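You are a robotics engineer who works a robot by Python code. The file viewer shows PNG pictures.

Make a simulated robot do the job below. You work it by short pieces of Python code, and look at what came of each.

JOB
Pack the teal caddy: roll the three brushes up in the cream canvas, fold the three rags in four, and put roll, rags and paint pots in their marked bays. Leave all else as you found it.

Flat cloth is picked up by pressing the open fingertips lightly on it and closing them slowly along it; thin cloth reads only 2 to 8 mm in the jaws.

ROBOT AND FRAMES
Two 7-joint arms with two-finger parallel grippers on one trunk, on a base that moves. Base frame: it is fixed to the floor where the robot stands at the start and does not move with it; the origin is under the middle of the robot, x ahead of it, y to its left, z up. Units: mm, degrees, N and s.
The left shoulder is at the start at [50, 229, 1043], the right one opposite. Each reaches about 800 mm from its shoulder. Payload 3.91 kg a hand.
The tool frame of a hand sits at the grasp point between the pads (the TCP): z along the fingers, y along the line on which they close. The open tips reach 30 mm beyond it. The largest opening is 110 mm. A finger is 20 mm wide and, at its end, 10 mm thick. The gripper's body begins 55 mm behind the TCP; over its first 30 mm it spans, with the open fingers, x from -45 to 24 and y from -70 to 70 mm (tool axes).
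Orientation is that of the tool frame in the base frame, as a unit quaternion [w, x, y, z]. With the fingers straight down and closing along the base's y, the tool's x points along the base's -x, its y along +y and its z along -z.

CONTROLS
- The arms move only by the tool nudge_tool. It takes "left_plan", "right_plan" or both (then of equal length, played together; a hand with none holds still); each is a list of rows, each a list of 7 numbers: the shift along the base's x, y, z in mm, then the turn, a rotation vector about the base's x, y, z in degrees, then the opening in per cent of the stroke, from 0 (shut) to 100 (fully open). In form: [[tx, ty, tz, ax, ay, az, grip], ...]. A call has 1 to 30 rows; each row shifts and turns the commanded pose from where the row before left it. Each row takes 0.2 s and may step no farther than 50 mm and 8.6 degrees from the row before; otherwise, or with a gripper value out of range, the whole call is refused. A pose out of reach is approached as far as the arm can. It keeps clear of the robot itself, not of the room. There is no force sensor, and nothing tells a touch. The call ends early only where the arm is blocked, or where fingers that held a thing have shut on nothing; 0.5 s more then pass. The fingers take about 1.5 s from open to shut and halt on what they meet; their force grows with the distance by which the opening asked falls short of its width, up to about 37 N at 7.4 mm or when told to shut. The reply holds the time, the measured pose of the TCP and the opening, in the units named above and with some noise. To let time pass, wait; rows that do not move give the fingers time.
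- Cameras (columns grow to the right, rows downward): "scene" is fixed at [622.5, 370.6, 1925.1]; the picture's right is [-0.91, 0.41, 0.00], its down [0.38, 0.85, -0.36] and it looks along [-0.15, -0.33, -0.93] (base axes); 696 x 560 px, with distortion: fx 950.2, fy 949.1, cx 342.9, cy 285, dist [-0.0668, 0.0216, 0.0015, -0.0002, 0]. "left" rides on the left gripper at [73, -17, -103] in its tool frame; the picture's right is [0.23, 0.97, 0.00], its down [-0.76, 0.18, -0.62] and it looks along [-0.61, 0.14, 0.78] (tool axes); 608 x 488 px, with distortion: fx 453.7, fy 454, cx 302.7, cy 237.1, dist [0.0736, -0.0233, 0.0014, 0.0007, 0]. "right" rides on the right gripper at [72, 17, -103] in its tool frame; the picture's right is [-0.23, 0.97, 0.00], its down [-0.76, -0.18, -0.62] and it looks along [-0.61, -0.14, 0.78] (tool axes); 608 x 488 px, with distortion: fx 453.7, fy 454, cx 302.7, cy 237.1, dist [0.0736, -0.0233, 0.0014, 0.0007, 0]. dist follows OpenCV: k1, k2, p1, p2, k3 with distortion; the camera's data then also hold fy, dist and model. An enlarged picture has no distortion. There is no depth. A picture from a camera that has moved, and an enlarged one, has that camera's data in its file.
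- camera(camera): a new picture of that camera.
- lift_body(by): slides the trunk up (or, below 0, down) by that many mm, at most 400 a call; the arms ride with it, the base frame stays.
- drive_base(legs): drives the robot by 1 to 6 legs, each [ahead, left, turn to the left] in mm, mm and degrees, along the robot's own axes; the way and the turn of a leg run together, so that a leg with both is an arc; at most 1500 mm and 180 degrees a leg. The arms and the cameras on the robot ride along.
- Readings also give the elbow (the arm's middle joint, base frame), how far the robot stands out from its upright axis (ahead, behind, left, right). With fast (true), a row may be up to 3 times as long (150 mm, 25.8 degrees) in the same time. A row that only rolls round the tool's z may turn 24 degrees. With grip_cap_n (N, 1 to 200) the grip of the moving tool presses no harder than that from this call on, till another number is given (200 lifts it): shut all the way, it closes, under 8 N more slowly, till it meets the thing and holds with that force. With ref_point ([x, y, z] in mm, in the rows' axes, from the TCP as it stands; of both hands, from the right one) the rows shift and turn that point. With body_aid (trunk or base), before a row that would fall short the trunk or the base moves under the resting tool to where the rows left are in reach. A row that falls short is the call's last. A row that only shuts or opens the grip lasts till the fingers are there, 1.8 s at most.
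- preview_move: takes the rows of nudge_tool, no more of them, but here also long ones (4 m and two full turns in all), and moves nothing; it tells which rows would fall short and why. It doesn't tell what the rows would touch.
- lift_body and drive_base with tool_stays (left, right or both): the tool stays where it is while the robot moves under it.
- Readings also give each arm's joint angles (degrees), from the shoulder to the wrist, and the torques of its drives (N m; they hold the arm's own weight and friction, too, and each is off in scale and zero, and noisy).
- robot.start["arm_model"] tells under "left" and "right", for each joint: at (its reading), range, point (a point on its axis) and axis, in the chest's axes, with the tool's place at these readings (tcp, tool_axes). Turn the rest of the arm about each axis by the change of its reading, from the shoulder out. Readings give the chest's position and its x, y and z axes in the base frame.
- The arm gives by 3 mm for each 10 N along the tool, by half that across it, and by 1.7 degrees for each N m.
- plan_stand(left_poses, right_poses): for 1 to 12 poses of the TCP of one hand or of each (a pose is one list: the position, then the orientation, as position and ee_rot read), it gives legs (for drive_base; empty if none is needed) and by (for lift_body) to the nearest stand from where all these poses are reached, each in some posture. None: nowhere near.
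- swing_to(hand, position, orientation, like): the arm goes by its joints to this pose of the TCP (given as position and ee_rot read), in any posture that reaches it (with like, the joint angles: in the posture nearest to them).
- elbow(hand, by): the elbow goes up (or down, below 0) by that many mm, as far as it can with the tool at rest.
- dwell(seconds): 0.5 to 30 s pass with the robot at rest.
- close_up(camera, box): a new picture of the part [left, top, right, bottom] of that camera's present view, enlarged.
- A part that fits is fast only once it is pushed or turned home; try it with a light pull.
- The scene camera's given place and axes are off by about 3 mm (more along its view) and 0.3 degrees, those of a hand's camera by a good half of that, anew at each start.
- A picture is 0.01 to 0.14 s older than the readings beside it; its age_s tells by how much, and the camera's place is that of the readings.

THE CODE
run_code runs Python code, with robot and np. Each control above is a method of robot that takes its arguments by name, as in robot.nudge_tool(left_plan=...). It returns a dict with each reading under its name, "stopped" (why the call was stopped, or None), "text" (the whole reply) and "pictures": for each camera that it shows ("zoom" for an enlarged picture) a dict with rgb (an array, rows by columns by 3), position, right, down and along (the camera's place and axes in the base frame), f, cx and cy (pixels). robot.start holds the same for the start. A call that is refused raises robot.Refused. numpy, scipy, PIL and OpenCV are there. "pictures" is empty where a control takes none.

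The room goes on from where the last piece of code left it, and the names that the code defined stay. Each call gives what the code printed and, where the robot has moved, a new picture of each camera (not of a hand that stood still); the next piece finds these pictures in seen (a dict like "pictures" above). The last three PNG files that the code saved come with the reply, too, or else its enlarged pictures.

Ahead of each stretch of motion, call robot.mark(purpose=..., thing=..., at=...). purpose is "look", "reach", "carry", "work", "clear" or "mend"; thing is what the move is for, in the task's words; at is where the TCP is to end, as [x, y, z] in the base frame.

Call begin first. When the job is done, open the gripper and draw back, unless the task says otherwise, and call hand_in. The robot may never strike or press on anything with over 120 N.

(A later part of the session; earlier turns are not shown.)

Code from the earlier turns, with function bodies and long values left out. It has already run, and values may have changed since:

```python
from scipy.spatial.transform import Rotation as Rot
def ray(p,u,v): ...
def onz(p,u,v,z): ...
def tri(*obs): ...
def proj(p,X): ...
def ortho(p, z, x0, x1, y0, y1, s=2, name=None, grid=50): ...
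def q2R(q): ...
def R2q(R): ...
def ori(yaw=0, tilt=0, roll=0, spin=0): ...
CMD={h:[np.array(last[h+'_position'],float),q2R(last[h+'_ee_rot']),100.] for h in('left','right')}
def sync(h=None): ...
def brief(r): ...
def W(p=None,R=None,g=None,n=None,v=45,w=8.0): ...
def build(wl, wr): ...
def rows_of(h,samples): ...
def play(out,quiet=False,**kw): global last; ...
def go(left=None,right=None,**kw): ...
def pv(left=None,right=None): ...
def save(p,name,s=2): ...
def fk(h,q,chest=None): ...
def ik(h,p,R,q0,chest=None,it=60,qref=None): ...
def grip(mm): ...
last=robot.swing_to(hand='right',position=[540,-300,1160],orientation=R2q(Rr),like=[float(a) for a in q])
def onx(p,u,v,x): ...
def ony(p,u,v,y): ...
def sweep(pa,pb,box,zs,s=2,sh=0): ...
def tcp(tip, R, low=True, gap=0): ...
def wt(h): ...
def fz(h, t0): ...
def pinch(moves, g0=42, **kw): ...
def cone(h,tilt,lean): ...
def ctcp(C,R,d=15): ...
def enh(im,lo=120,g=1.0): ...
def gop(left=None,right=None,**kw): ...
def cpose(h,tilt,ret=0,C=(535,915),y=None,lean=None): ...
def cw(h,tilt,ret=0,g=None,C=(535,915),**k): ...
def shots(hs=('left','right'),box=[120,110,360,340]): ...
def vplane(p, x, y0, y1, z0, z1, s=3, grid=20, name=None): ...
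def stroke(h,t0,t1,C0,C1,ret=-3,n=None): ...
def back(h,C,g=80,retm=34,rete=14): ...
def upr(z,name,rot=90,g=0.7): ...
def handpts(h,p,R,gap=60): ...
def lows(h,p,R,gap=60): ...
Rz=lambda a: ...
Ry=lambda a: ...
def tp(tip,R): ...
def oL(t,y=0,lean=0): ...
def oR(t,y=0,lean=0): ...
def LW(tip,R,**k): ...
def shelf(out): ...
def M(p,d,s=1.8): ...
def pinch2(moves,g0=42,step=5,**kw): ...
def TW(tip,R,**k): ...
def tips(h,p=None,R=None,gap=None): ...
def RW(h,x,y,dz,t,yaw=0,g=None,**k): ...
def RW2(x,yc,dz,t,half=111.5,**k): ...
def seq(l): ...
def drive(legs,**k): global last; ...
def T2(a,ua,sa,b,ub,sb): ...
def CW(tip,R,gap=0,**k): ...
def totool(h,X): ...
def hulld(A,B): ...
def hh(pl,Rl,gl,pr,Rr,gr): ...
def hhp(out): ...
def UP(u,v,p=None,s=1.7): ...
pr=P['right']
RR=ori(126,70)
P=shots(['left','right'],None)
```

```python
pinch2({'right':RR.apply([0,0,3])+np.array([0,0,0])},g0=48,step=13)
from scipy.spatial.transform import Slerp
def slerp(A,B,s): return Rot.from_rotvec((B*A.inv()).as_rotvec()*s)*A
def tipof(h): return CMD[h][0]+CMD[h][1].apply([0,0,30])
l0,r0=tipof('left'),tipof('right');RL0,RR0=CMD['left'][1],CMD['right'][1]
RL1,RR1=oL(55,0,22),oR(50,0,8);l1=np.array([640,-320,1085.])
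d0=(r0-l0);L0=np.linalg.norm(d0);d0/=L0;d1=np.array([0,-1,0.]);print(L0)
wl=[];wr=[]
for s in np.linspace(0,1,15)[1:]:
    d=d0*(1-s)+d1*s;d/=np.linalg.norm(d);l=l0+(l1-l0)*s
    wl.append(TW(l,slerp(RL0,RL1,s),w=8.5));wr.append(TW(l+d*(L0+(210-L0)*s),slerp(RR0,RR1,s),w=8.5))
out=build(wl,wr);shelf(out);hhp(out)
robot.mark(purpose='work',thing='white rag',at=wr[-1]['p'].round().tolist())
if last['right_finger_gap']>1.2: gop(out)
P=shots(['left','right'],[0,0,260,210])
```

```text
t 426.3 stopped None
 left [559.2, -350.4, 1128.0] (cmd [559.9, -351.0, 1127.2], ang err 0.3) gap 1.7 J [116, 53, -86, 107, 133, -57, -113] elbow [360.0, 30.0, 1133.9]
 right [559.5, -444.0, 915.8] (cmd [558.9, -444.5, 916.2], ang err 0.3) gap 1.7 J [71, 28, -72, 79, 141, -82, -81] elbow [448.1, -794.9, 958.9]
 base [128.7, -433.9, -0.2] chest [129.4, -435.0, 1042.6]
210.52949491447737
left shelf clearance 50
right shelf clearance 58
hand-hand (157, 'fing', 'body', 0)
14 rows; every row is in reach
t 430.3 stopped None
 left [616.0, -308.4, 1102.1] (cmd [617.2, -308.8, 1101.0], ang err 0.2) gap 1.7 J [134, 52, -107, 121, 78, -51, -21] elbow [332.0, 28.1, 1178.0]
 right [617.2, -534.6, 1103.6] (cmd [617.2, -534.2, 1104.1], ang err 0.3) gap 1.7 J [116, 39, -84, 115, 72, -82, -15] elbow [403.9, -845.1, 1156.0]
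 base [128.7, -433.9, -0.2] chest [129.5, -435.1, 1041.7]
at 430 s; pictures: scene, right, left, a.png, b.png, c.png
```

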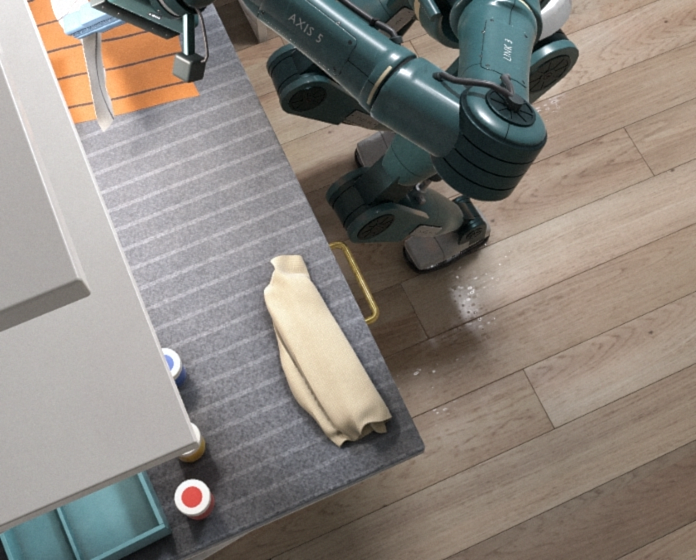

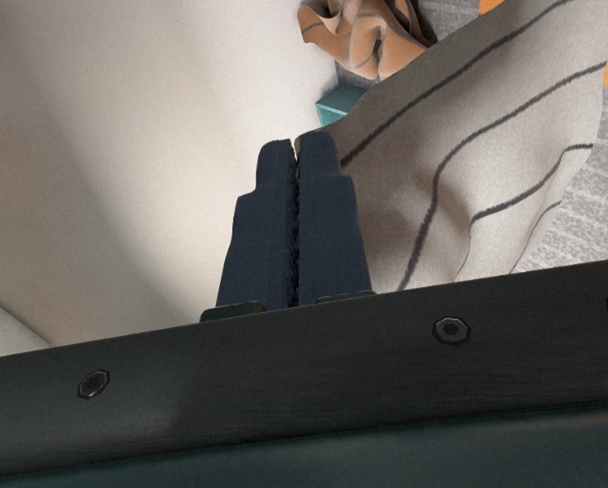

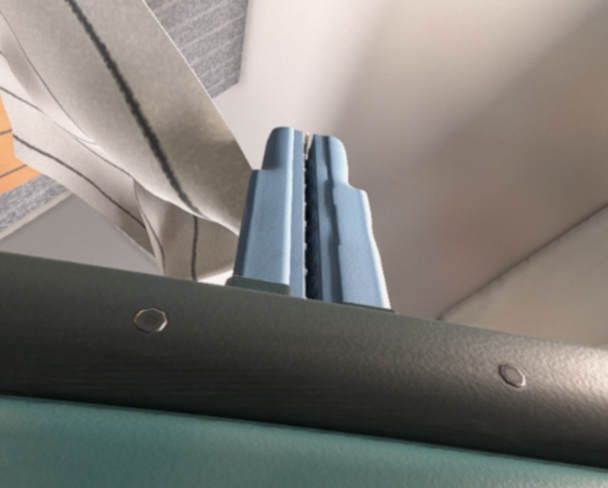

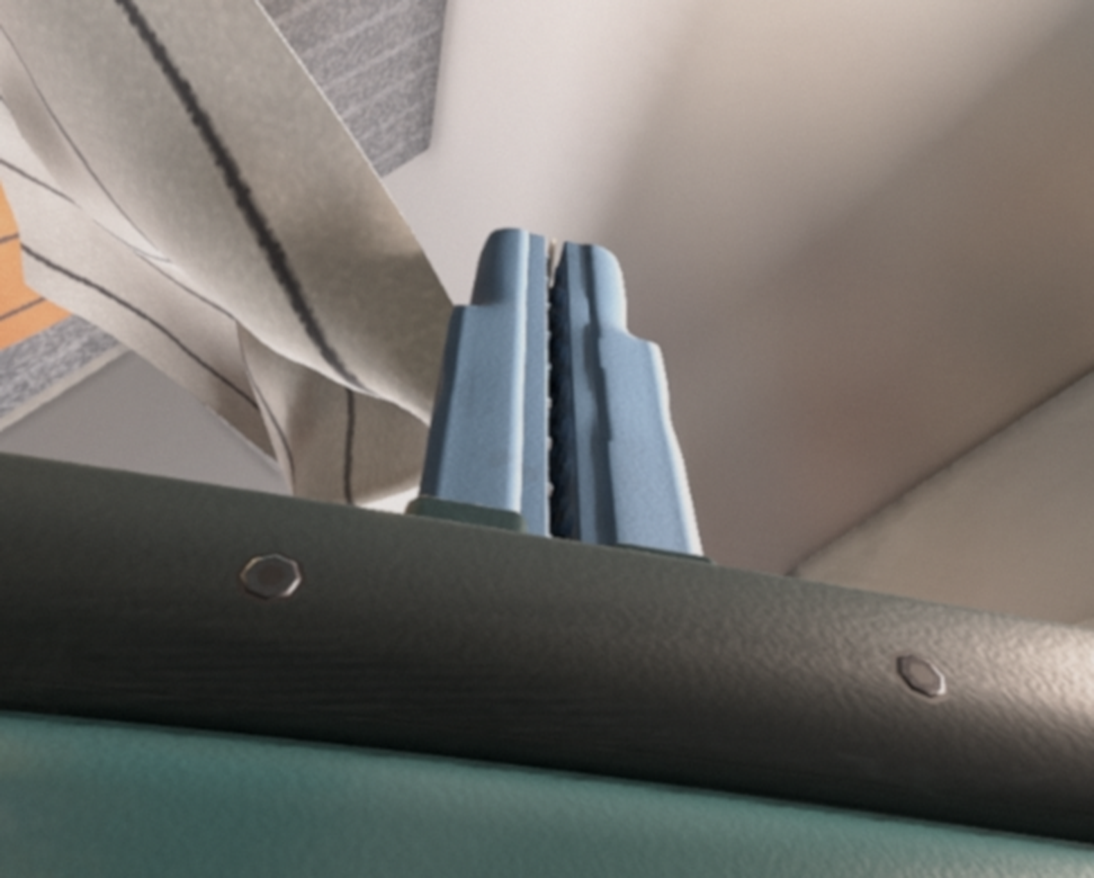

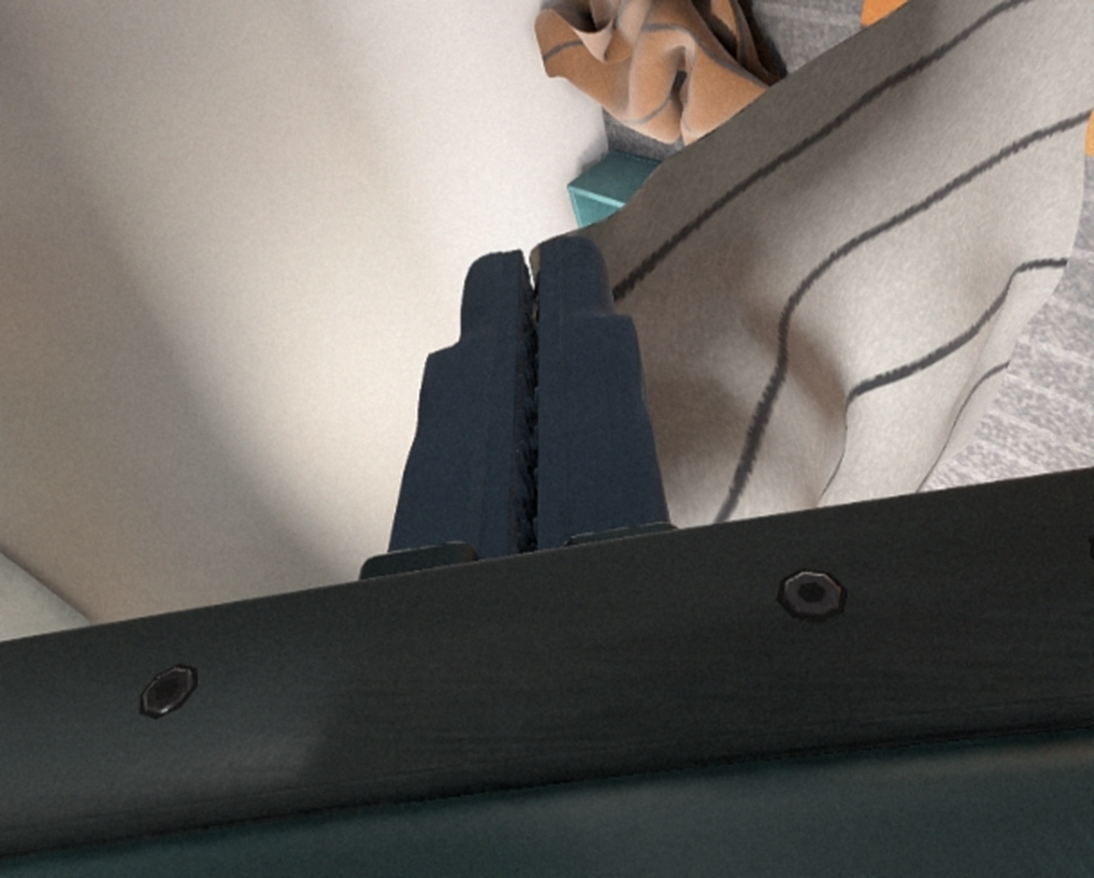

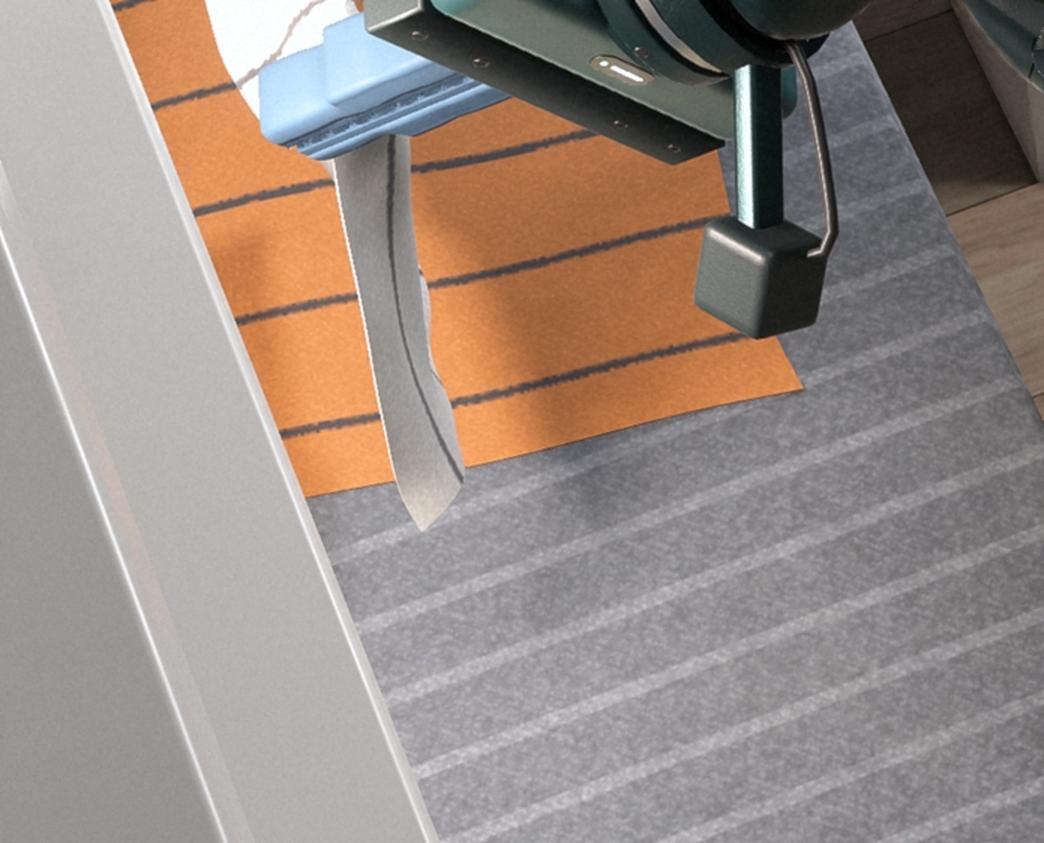

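```python
robot.mark(purpose='carry',thing='white rag',at=[617,-114,1101])
drive([[0,196,0]])
CMD['left'][1]=RL1;CMD['right'][1]=RR1
print(tipof('left'),tipof('right'))
P=shots(['left','right'],[40,20,300,300])
```

```text
t 432.9 stopped None
 left [616.3, -112.8, 1102.1] (cmd [616.3, -112.8, 1102.1], ang err 0.0) gap 1.7 J [134, 52, -107, 121, 78, -51, -21] elbow [330.9, 223.0, 1178.1]
 right [617.4, -339.2, 1103.6] (cmd [617.4, -339.2, 1103.6], ang err 0.0) gap 1.7 J [116, 39, -84, 115, 72, -82, -15] elbow [404.9, -650.0, 1155.9]
 base [128.3, -238.2, 0.1] chest [129.5, -241.2, 1041.9]
[ 639.0851365  -124.0381978  1086.14567567] [ 640.15768054 -335.02480697 1084.50403865]
at 433 s; pictures: scene, right, left, a.png, b.png, c.png
```

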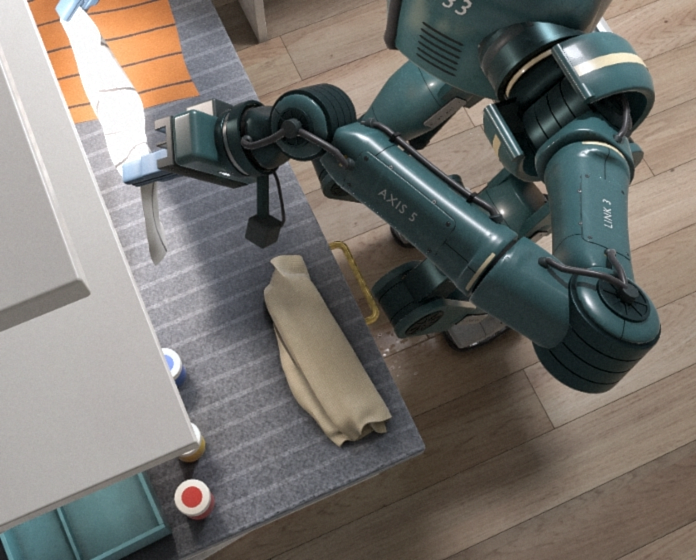

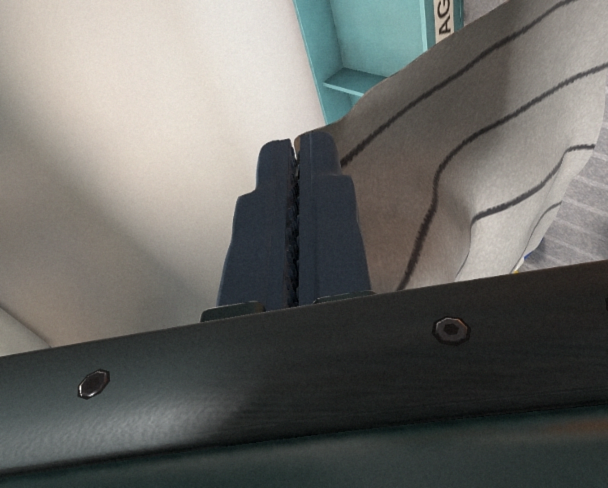

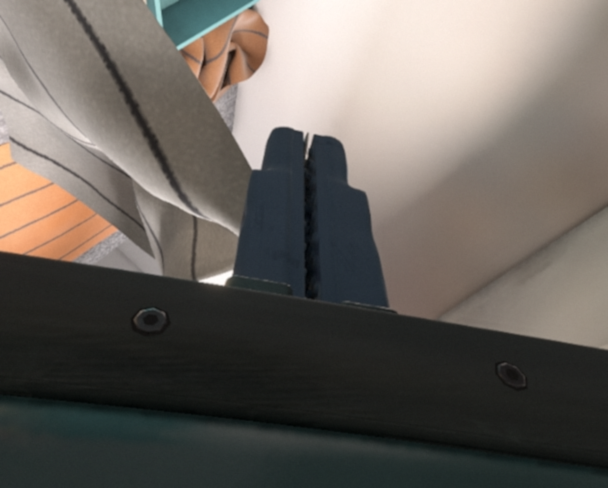

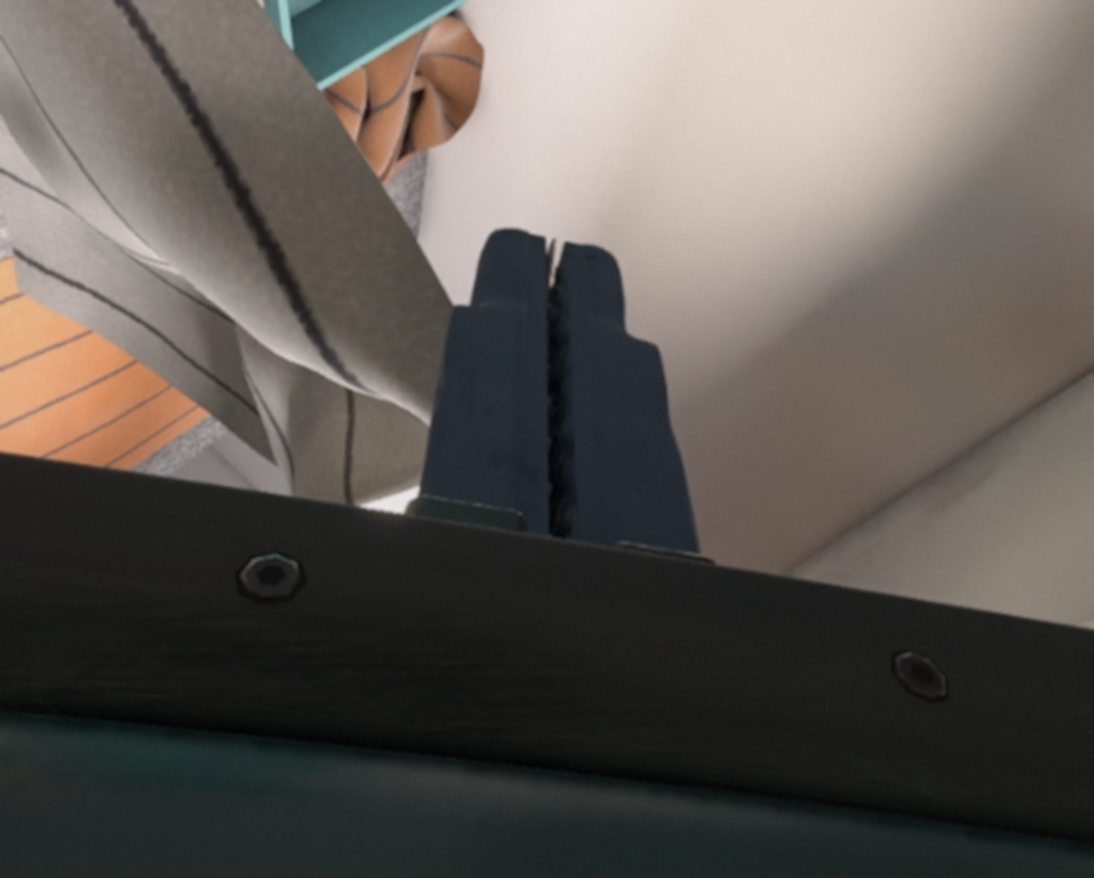

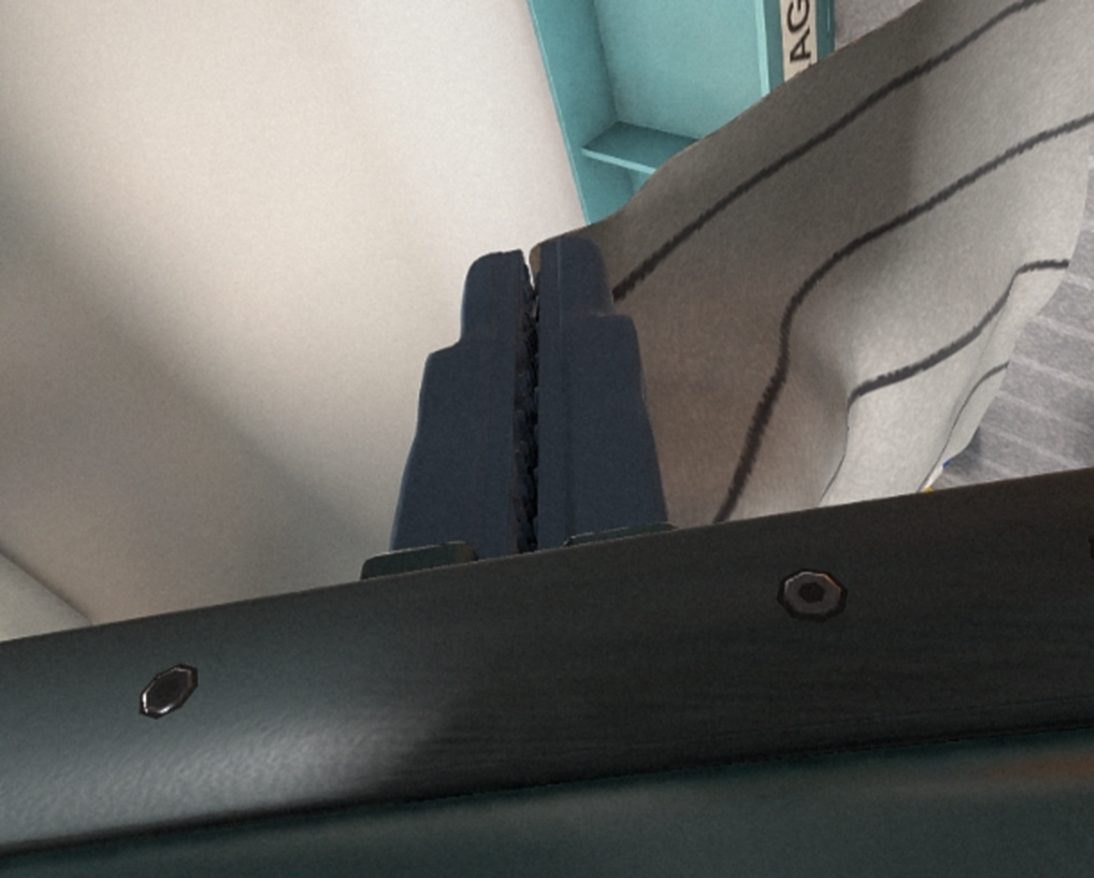

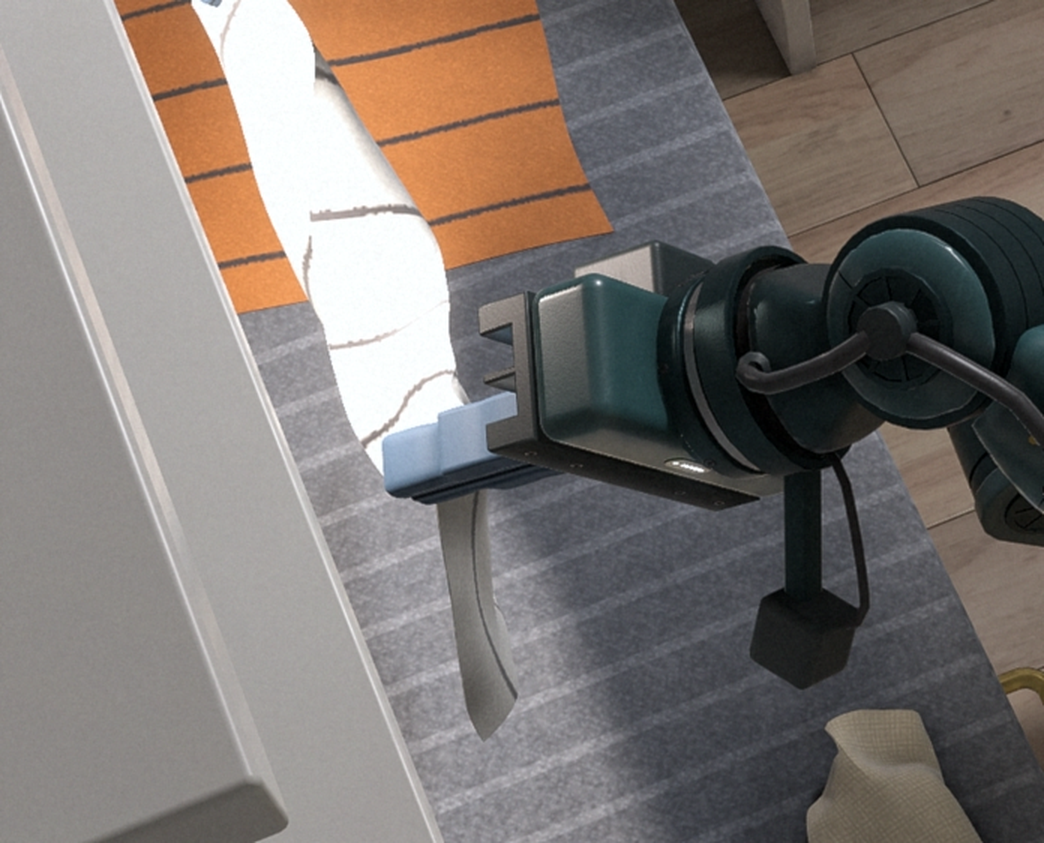

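```python
def HW(x,z,tl,tr,ll=22,lr=8,yl=-122,yr=-343,dx=0,**k): return TW((x+dx,yl,z),oL(tl,0,ll),**k),TW((x-dx,yr,z-2),oR(tr,0,lr),**k)
robot.mark(purpose='work',thing='white rag',at=[520,-112,925])
wl,wr=seq([HW(715,1068,58,55,v=20),HW(712,1042,56,52,n=2),HW(665,1010,50,42,v=20),HW(605,965,40,28,v=25),HW(555,920,30,14,v=25),HW(535,900,26,8,v=15)])
out=build(wl,wr);shelf(out);hhp(out)
gop(out)
P=shots(['left','right'],[40,60,300,300])
```

```text
left shelf clearance 48
right shelf clearance 44
hand-hand (167, 'body', 'body', 0)
17 rows; every row is in reach
t 437.4 stopped None
 left [522.5, -110.3, 924.9] (cmd [522.8, -110.8, 925.0], ang err 0.4) gap 1.7 J [122, 57, -115, 135, 83, -52, -14] elbow [341.1, 237.8, 1132.9]
 right [530.5, -347.1, 928.1] (cmd [530.9, -347.2, 927.4], ang err 0.3) gap 1.7 J [101, 42, -89, 119, 96, -84, -13] elbow [420.1, -661.0, 1090.8]
 base [128.3, -237.9, 0.1] chest [129.5, -240.7, 1042.1]
at 437 s; pictures: scene, right, left, a.png, b.png, c.png
```

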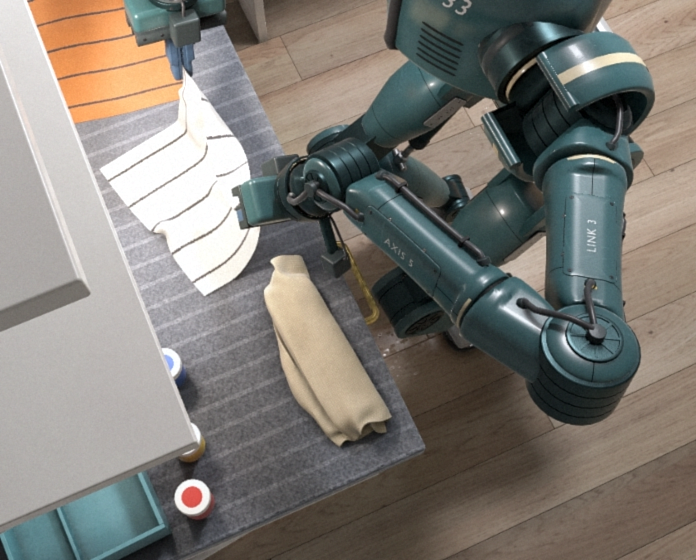

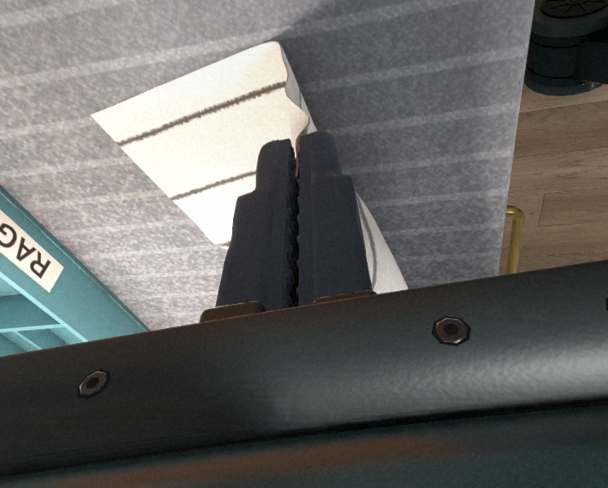

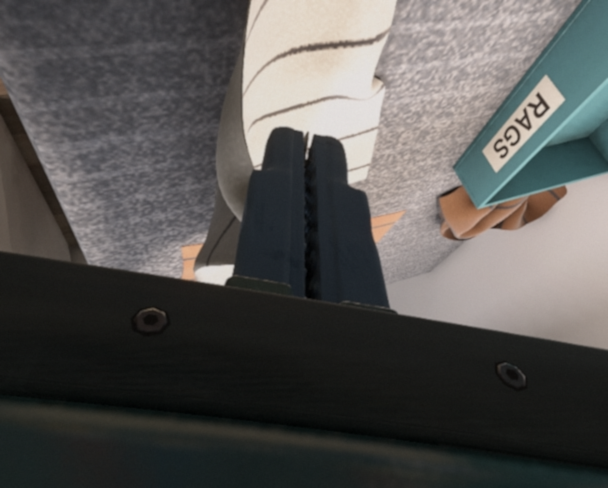

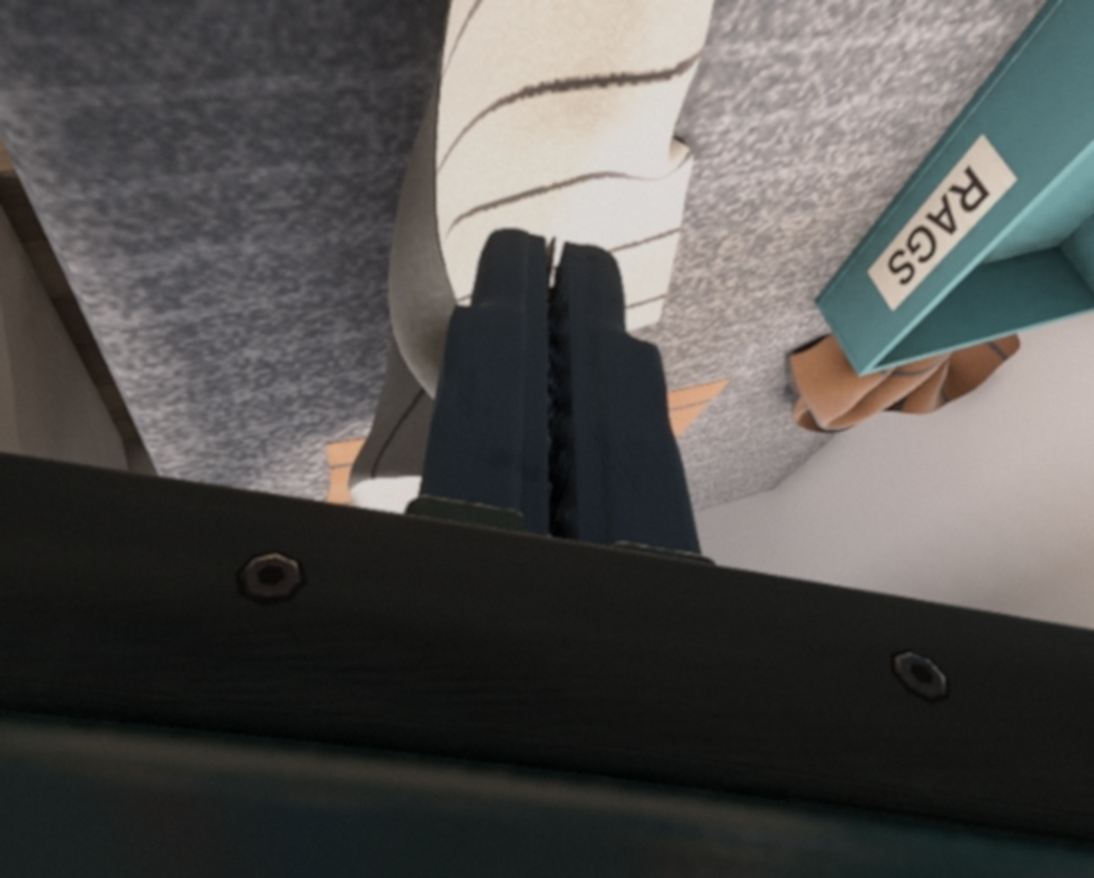

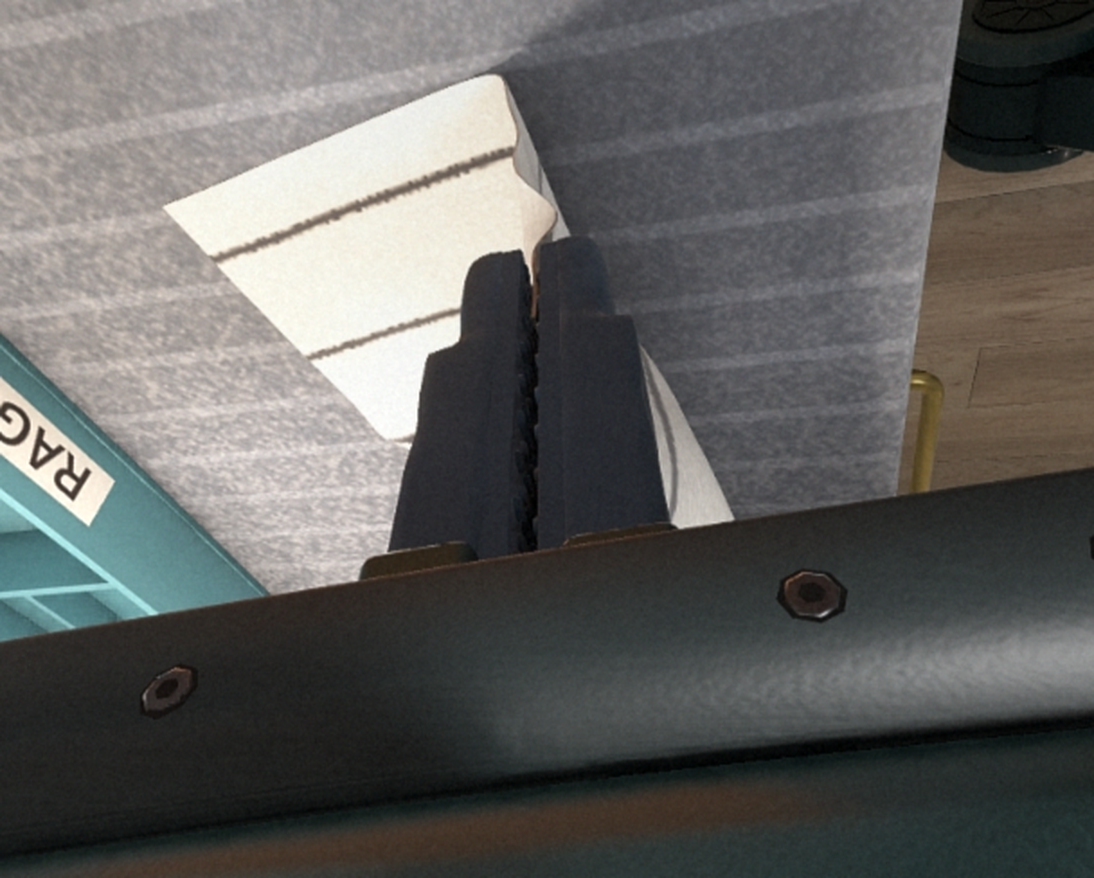

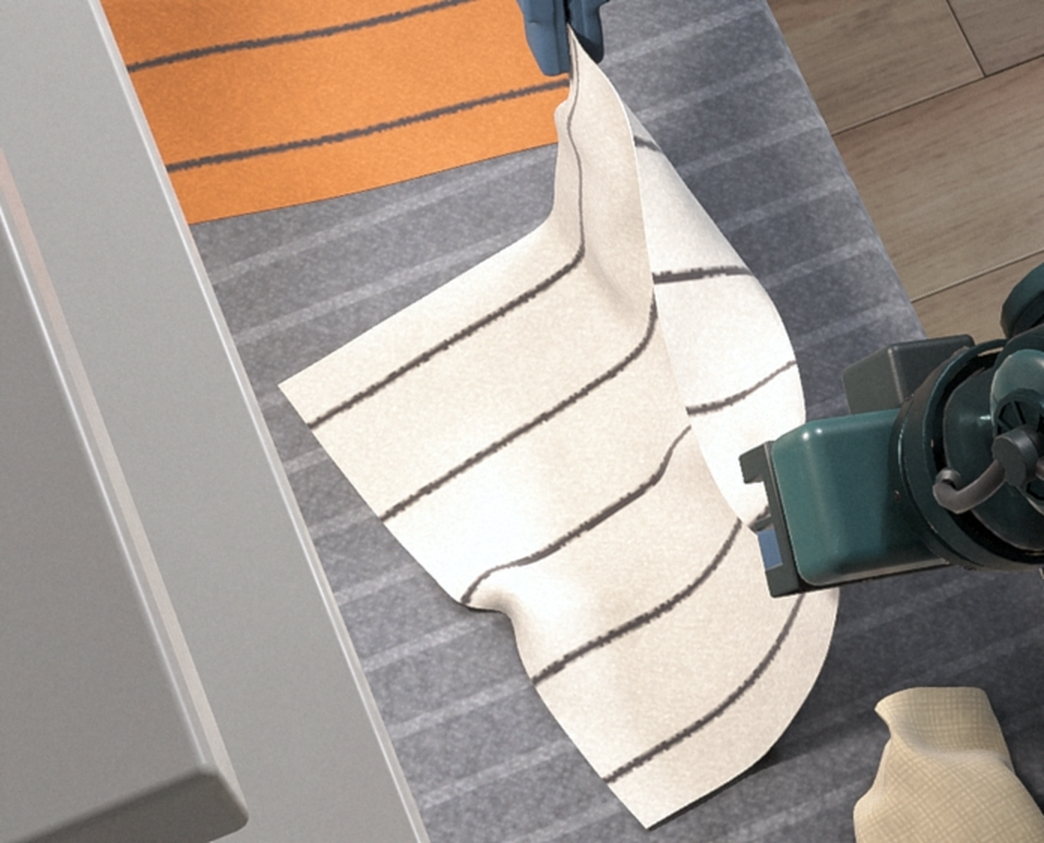

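```python
M(P['z'],{'c3':(278,384,802),'c1':(648,828,802),'s5':(312,428,802),'s1':(605,781,802),'mid':(465,603,802),'rfold':(548,222,803),'lfold':(760,762,806)},1.5)
M(P['right'],{'c3':(163,207,800),'rfold':(490,75,802)})
M(P['left'],{'c3':(660,320,802)})
ortho(P['z'],802,450,700,-400,-60,3,'a.png',grid=25)
print(tipof('left'),tipof('right'))
```

```text
c3 [ 677.5 -307.8  802. ]
c1 [612.9 -80.7 802. ]
s5 [ 671.7 -284.6  802. ]
s1 [ 620.7 -104.2  802. ]
mid [ 643.2 -192.1  802. ]
rfold [ 558.2 -332.1  803. ]
lfold [566.3 -86.5 806. ]
c3 [ 678.8 -317.6  800. ]
rfold [ 560.3 -341.5  802. ]
c3 [ 674.  -305.3  802. ]
[ 535. -122.  900.] [ 535. -343.  898.]
at 437 s; pictures: a.png
```

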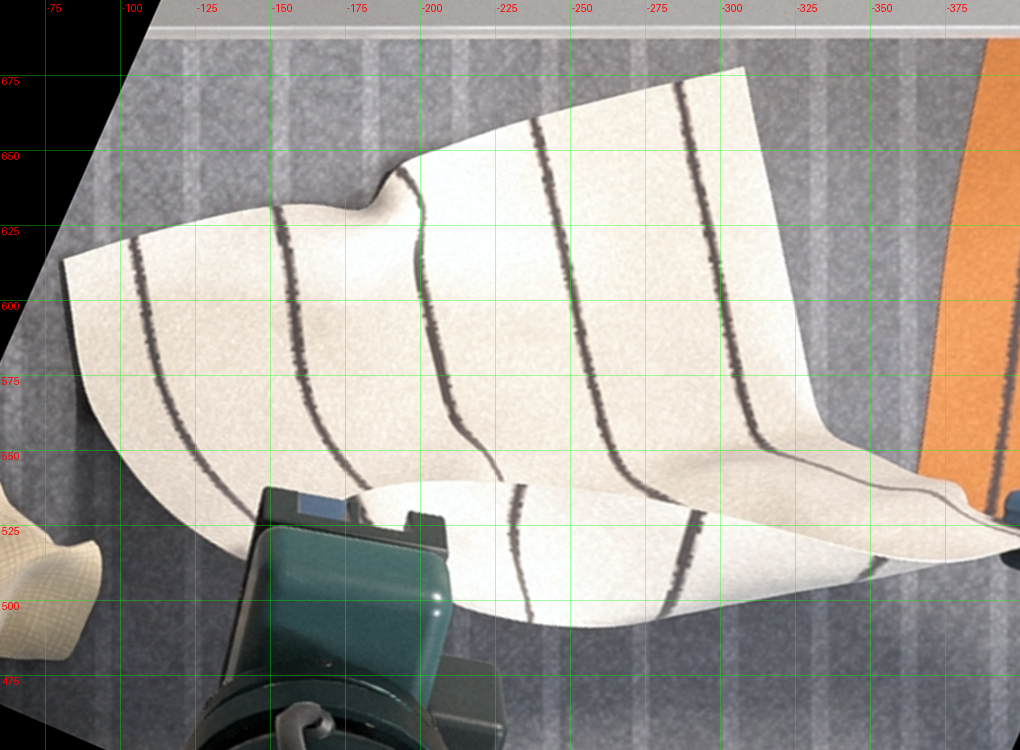

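```python
RLf=oL(35,16,20);RRf=oR(-20,16,5)
cl=np.array([602,-90,836.]);tl=cl-RLf.apply([15,0,-6]);print(tl)
wl=[TW((560,-114,893),oL(30,6,21),n=3),TW((585,-106,868),oL(33,12,20),n=3),TW(tl,RLf,n=3)]
wr=[TW((580,-334,892),oR(-3,6,7),n=3),TW((622,-324,862),oR(-13,12,6),n=3),TW((644,-319,824),RRf,n=3)]
out=build(wl,wr);hhp(out)
print({k:v[v[:,2].argmin()].round() for k,v in handpts('left',*out['left'][-1][:2],20).items()})
robot.mark(purpose='work',thing='white rag',at=wl[-1]['p'].round().tolist())
gop(out)
P=shots(['left','right'],[60,90,300,320])
```

```text
[ 606.73086566 -105.44169182  835.58399071]
hand-hand (164, 'body', 'body', 8)
{'body': array([498., -83., 854.]), 'cam': array([495.,   0., 886.]), 'fing': array([ 592., -100.,  822.]), 'wrist': array([466., -47., 944.])}
9 rows; every row is in reach
t 440.5 stopped None
 left [588.3, -99.4, 858.9] (cmd [588.4, -100.0, 858.7], ang err 0.2) gap 1.7 J [110, 48, -120, 129, 49, -56, 17] elbow [391.0, 205.9, 1106.9]
 right [655.0, -318.0, 853.1] (cmd [654.5, -318.7, 852.1], ang err 0.2) gap 1.7 J [90, 10, -93, 53, 105, -104, -61] elbow [488.0, -504.8, 1041.1]
 base [128.3, -237.9, 0.1] chest [129.6, -240.7, 1042.1]
at 441 s; pictures: scene, right, left, a.png, b.png, c.png
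```

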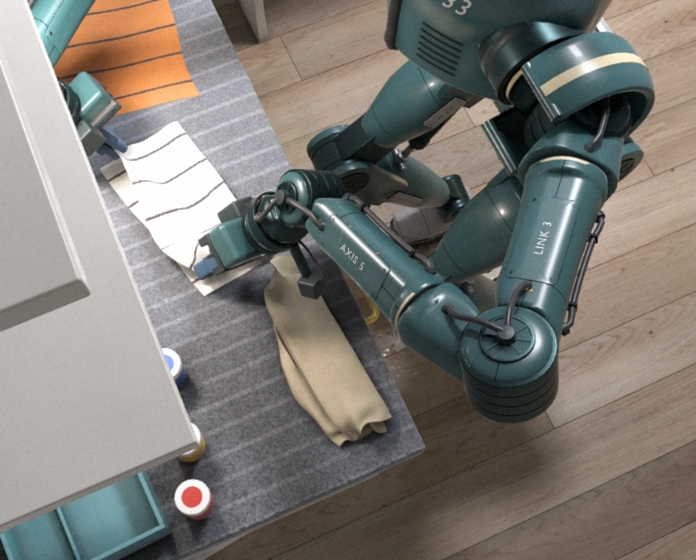

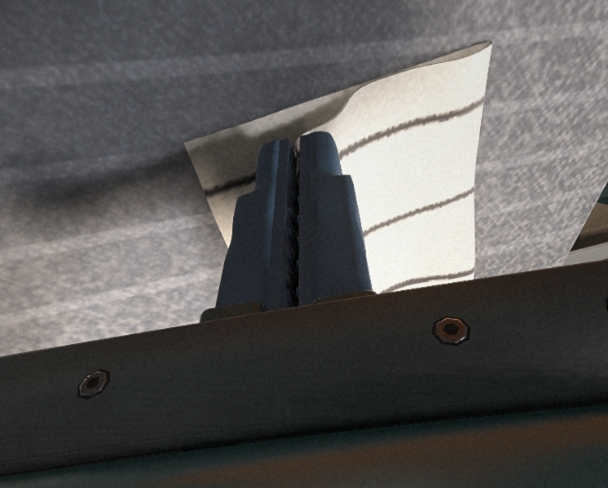

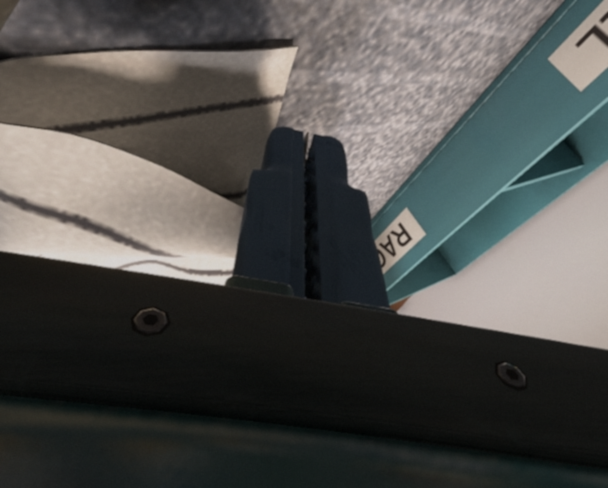

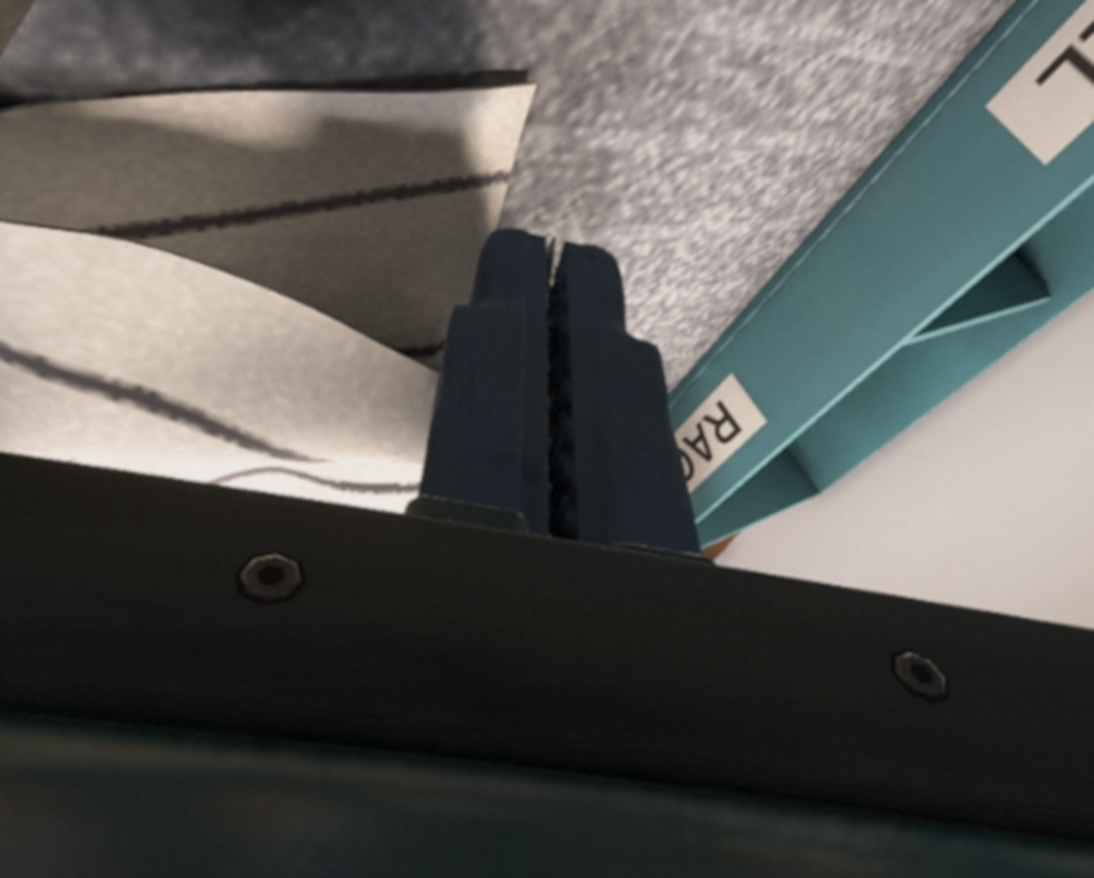

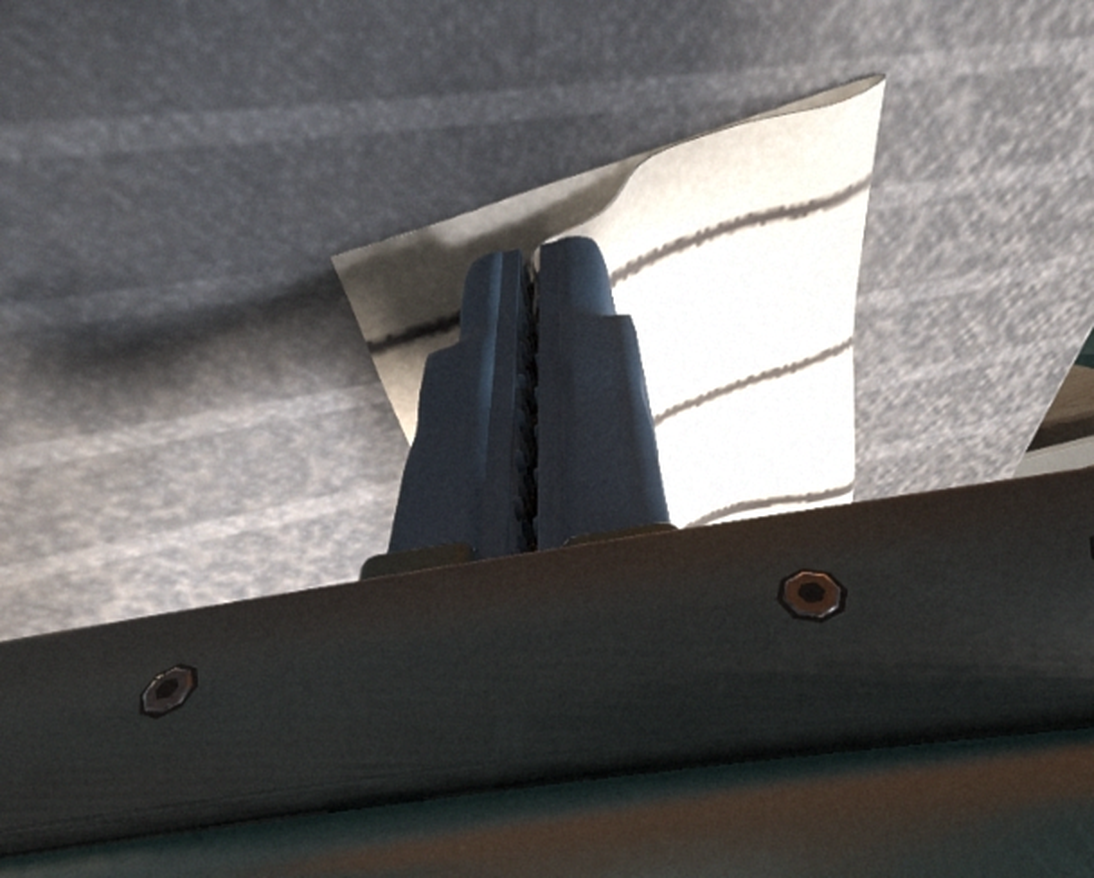

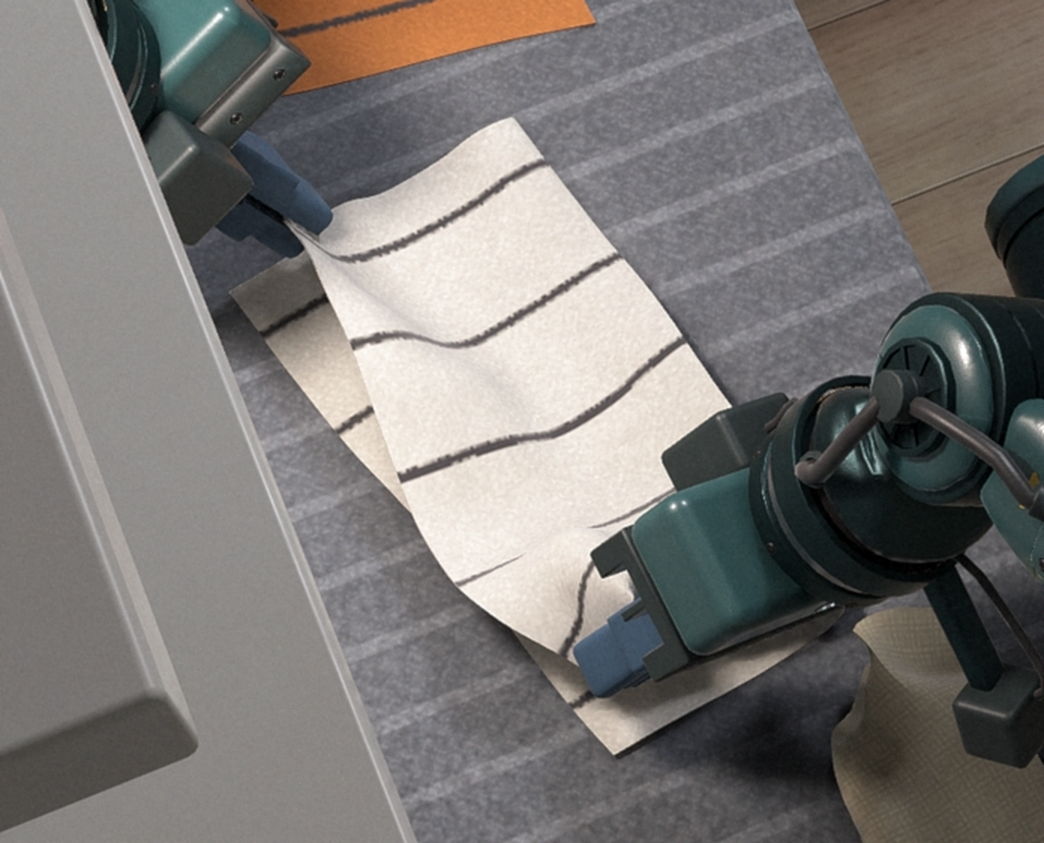

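```python
robot.mark(purpose='clear',thing='white rag',at=[560,-80,915])
t1=tl+np.array([-7,3,-7.])
ax=RLf.apply([0,0,1])
wl=[TW(t1,RLf,n=2),TW(t1-5*ax,RLf,g=grip(26),n=2),TW(t1-32*ax+[0,8,0],RLf,g=grip(30),n=2),TW((610,-85,890),oL(15,-8,20),g=grip(42),n=4)]
wr=[TW((645,-320,815),RRf,n=2),TW((648,-319,818),RRf,g=grip(26),n=2),TW((665,-322,850),RRf,g=grip(30),n=2),TW((620,-320,890),oR(0,-10,12),g=grip(42),n=4)]
out=build(wl,wr);hhp(out)
gop(out)
P=shots(['left','right'],[60,90,300,320])
```

```text
hand-hand (167, 'body', 'body', 0)
11 rows; every row is in reach
t 443.3 stopped None
 left [604.6, -73.3, 917.7] (cmd [604.2, -73.8, 917.2], ang err 0.2) gap 41.5 J [117, 51, -115, 108, 110, -58, -51] elbow [368.1, 218.9, 1128.0]
 right [618.9, -326.0, 920.9] (cmd [618.9, -326.1, 919.3], ang err 0.5) gap 41.5 J [98, 32, -89, 93, 101, -83, -19] elbow [450.0, -618.0, 1080.1]
 base [128.3, -237.9, 0.1] chest [129.6, -240.8, 1042.0]
at 443 s; pictures: scene, right, left, a.png, b.png, c.png
```

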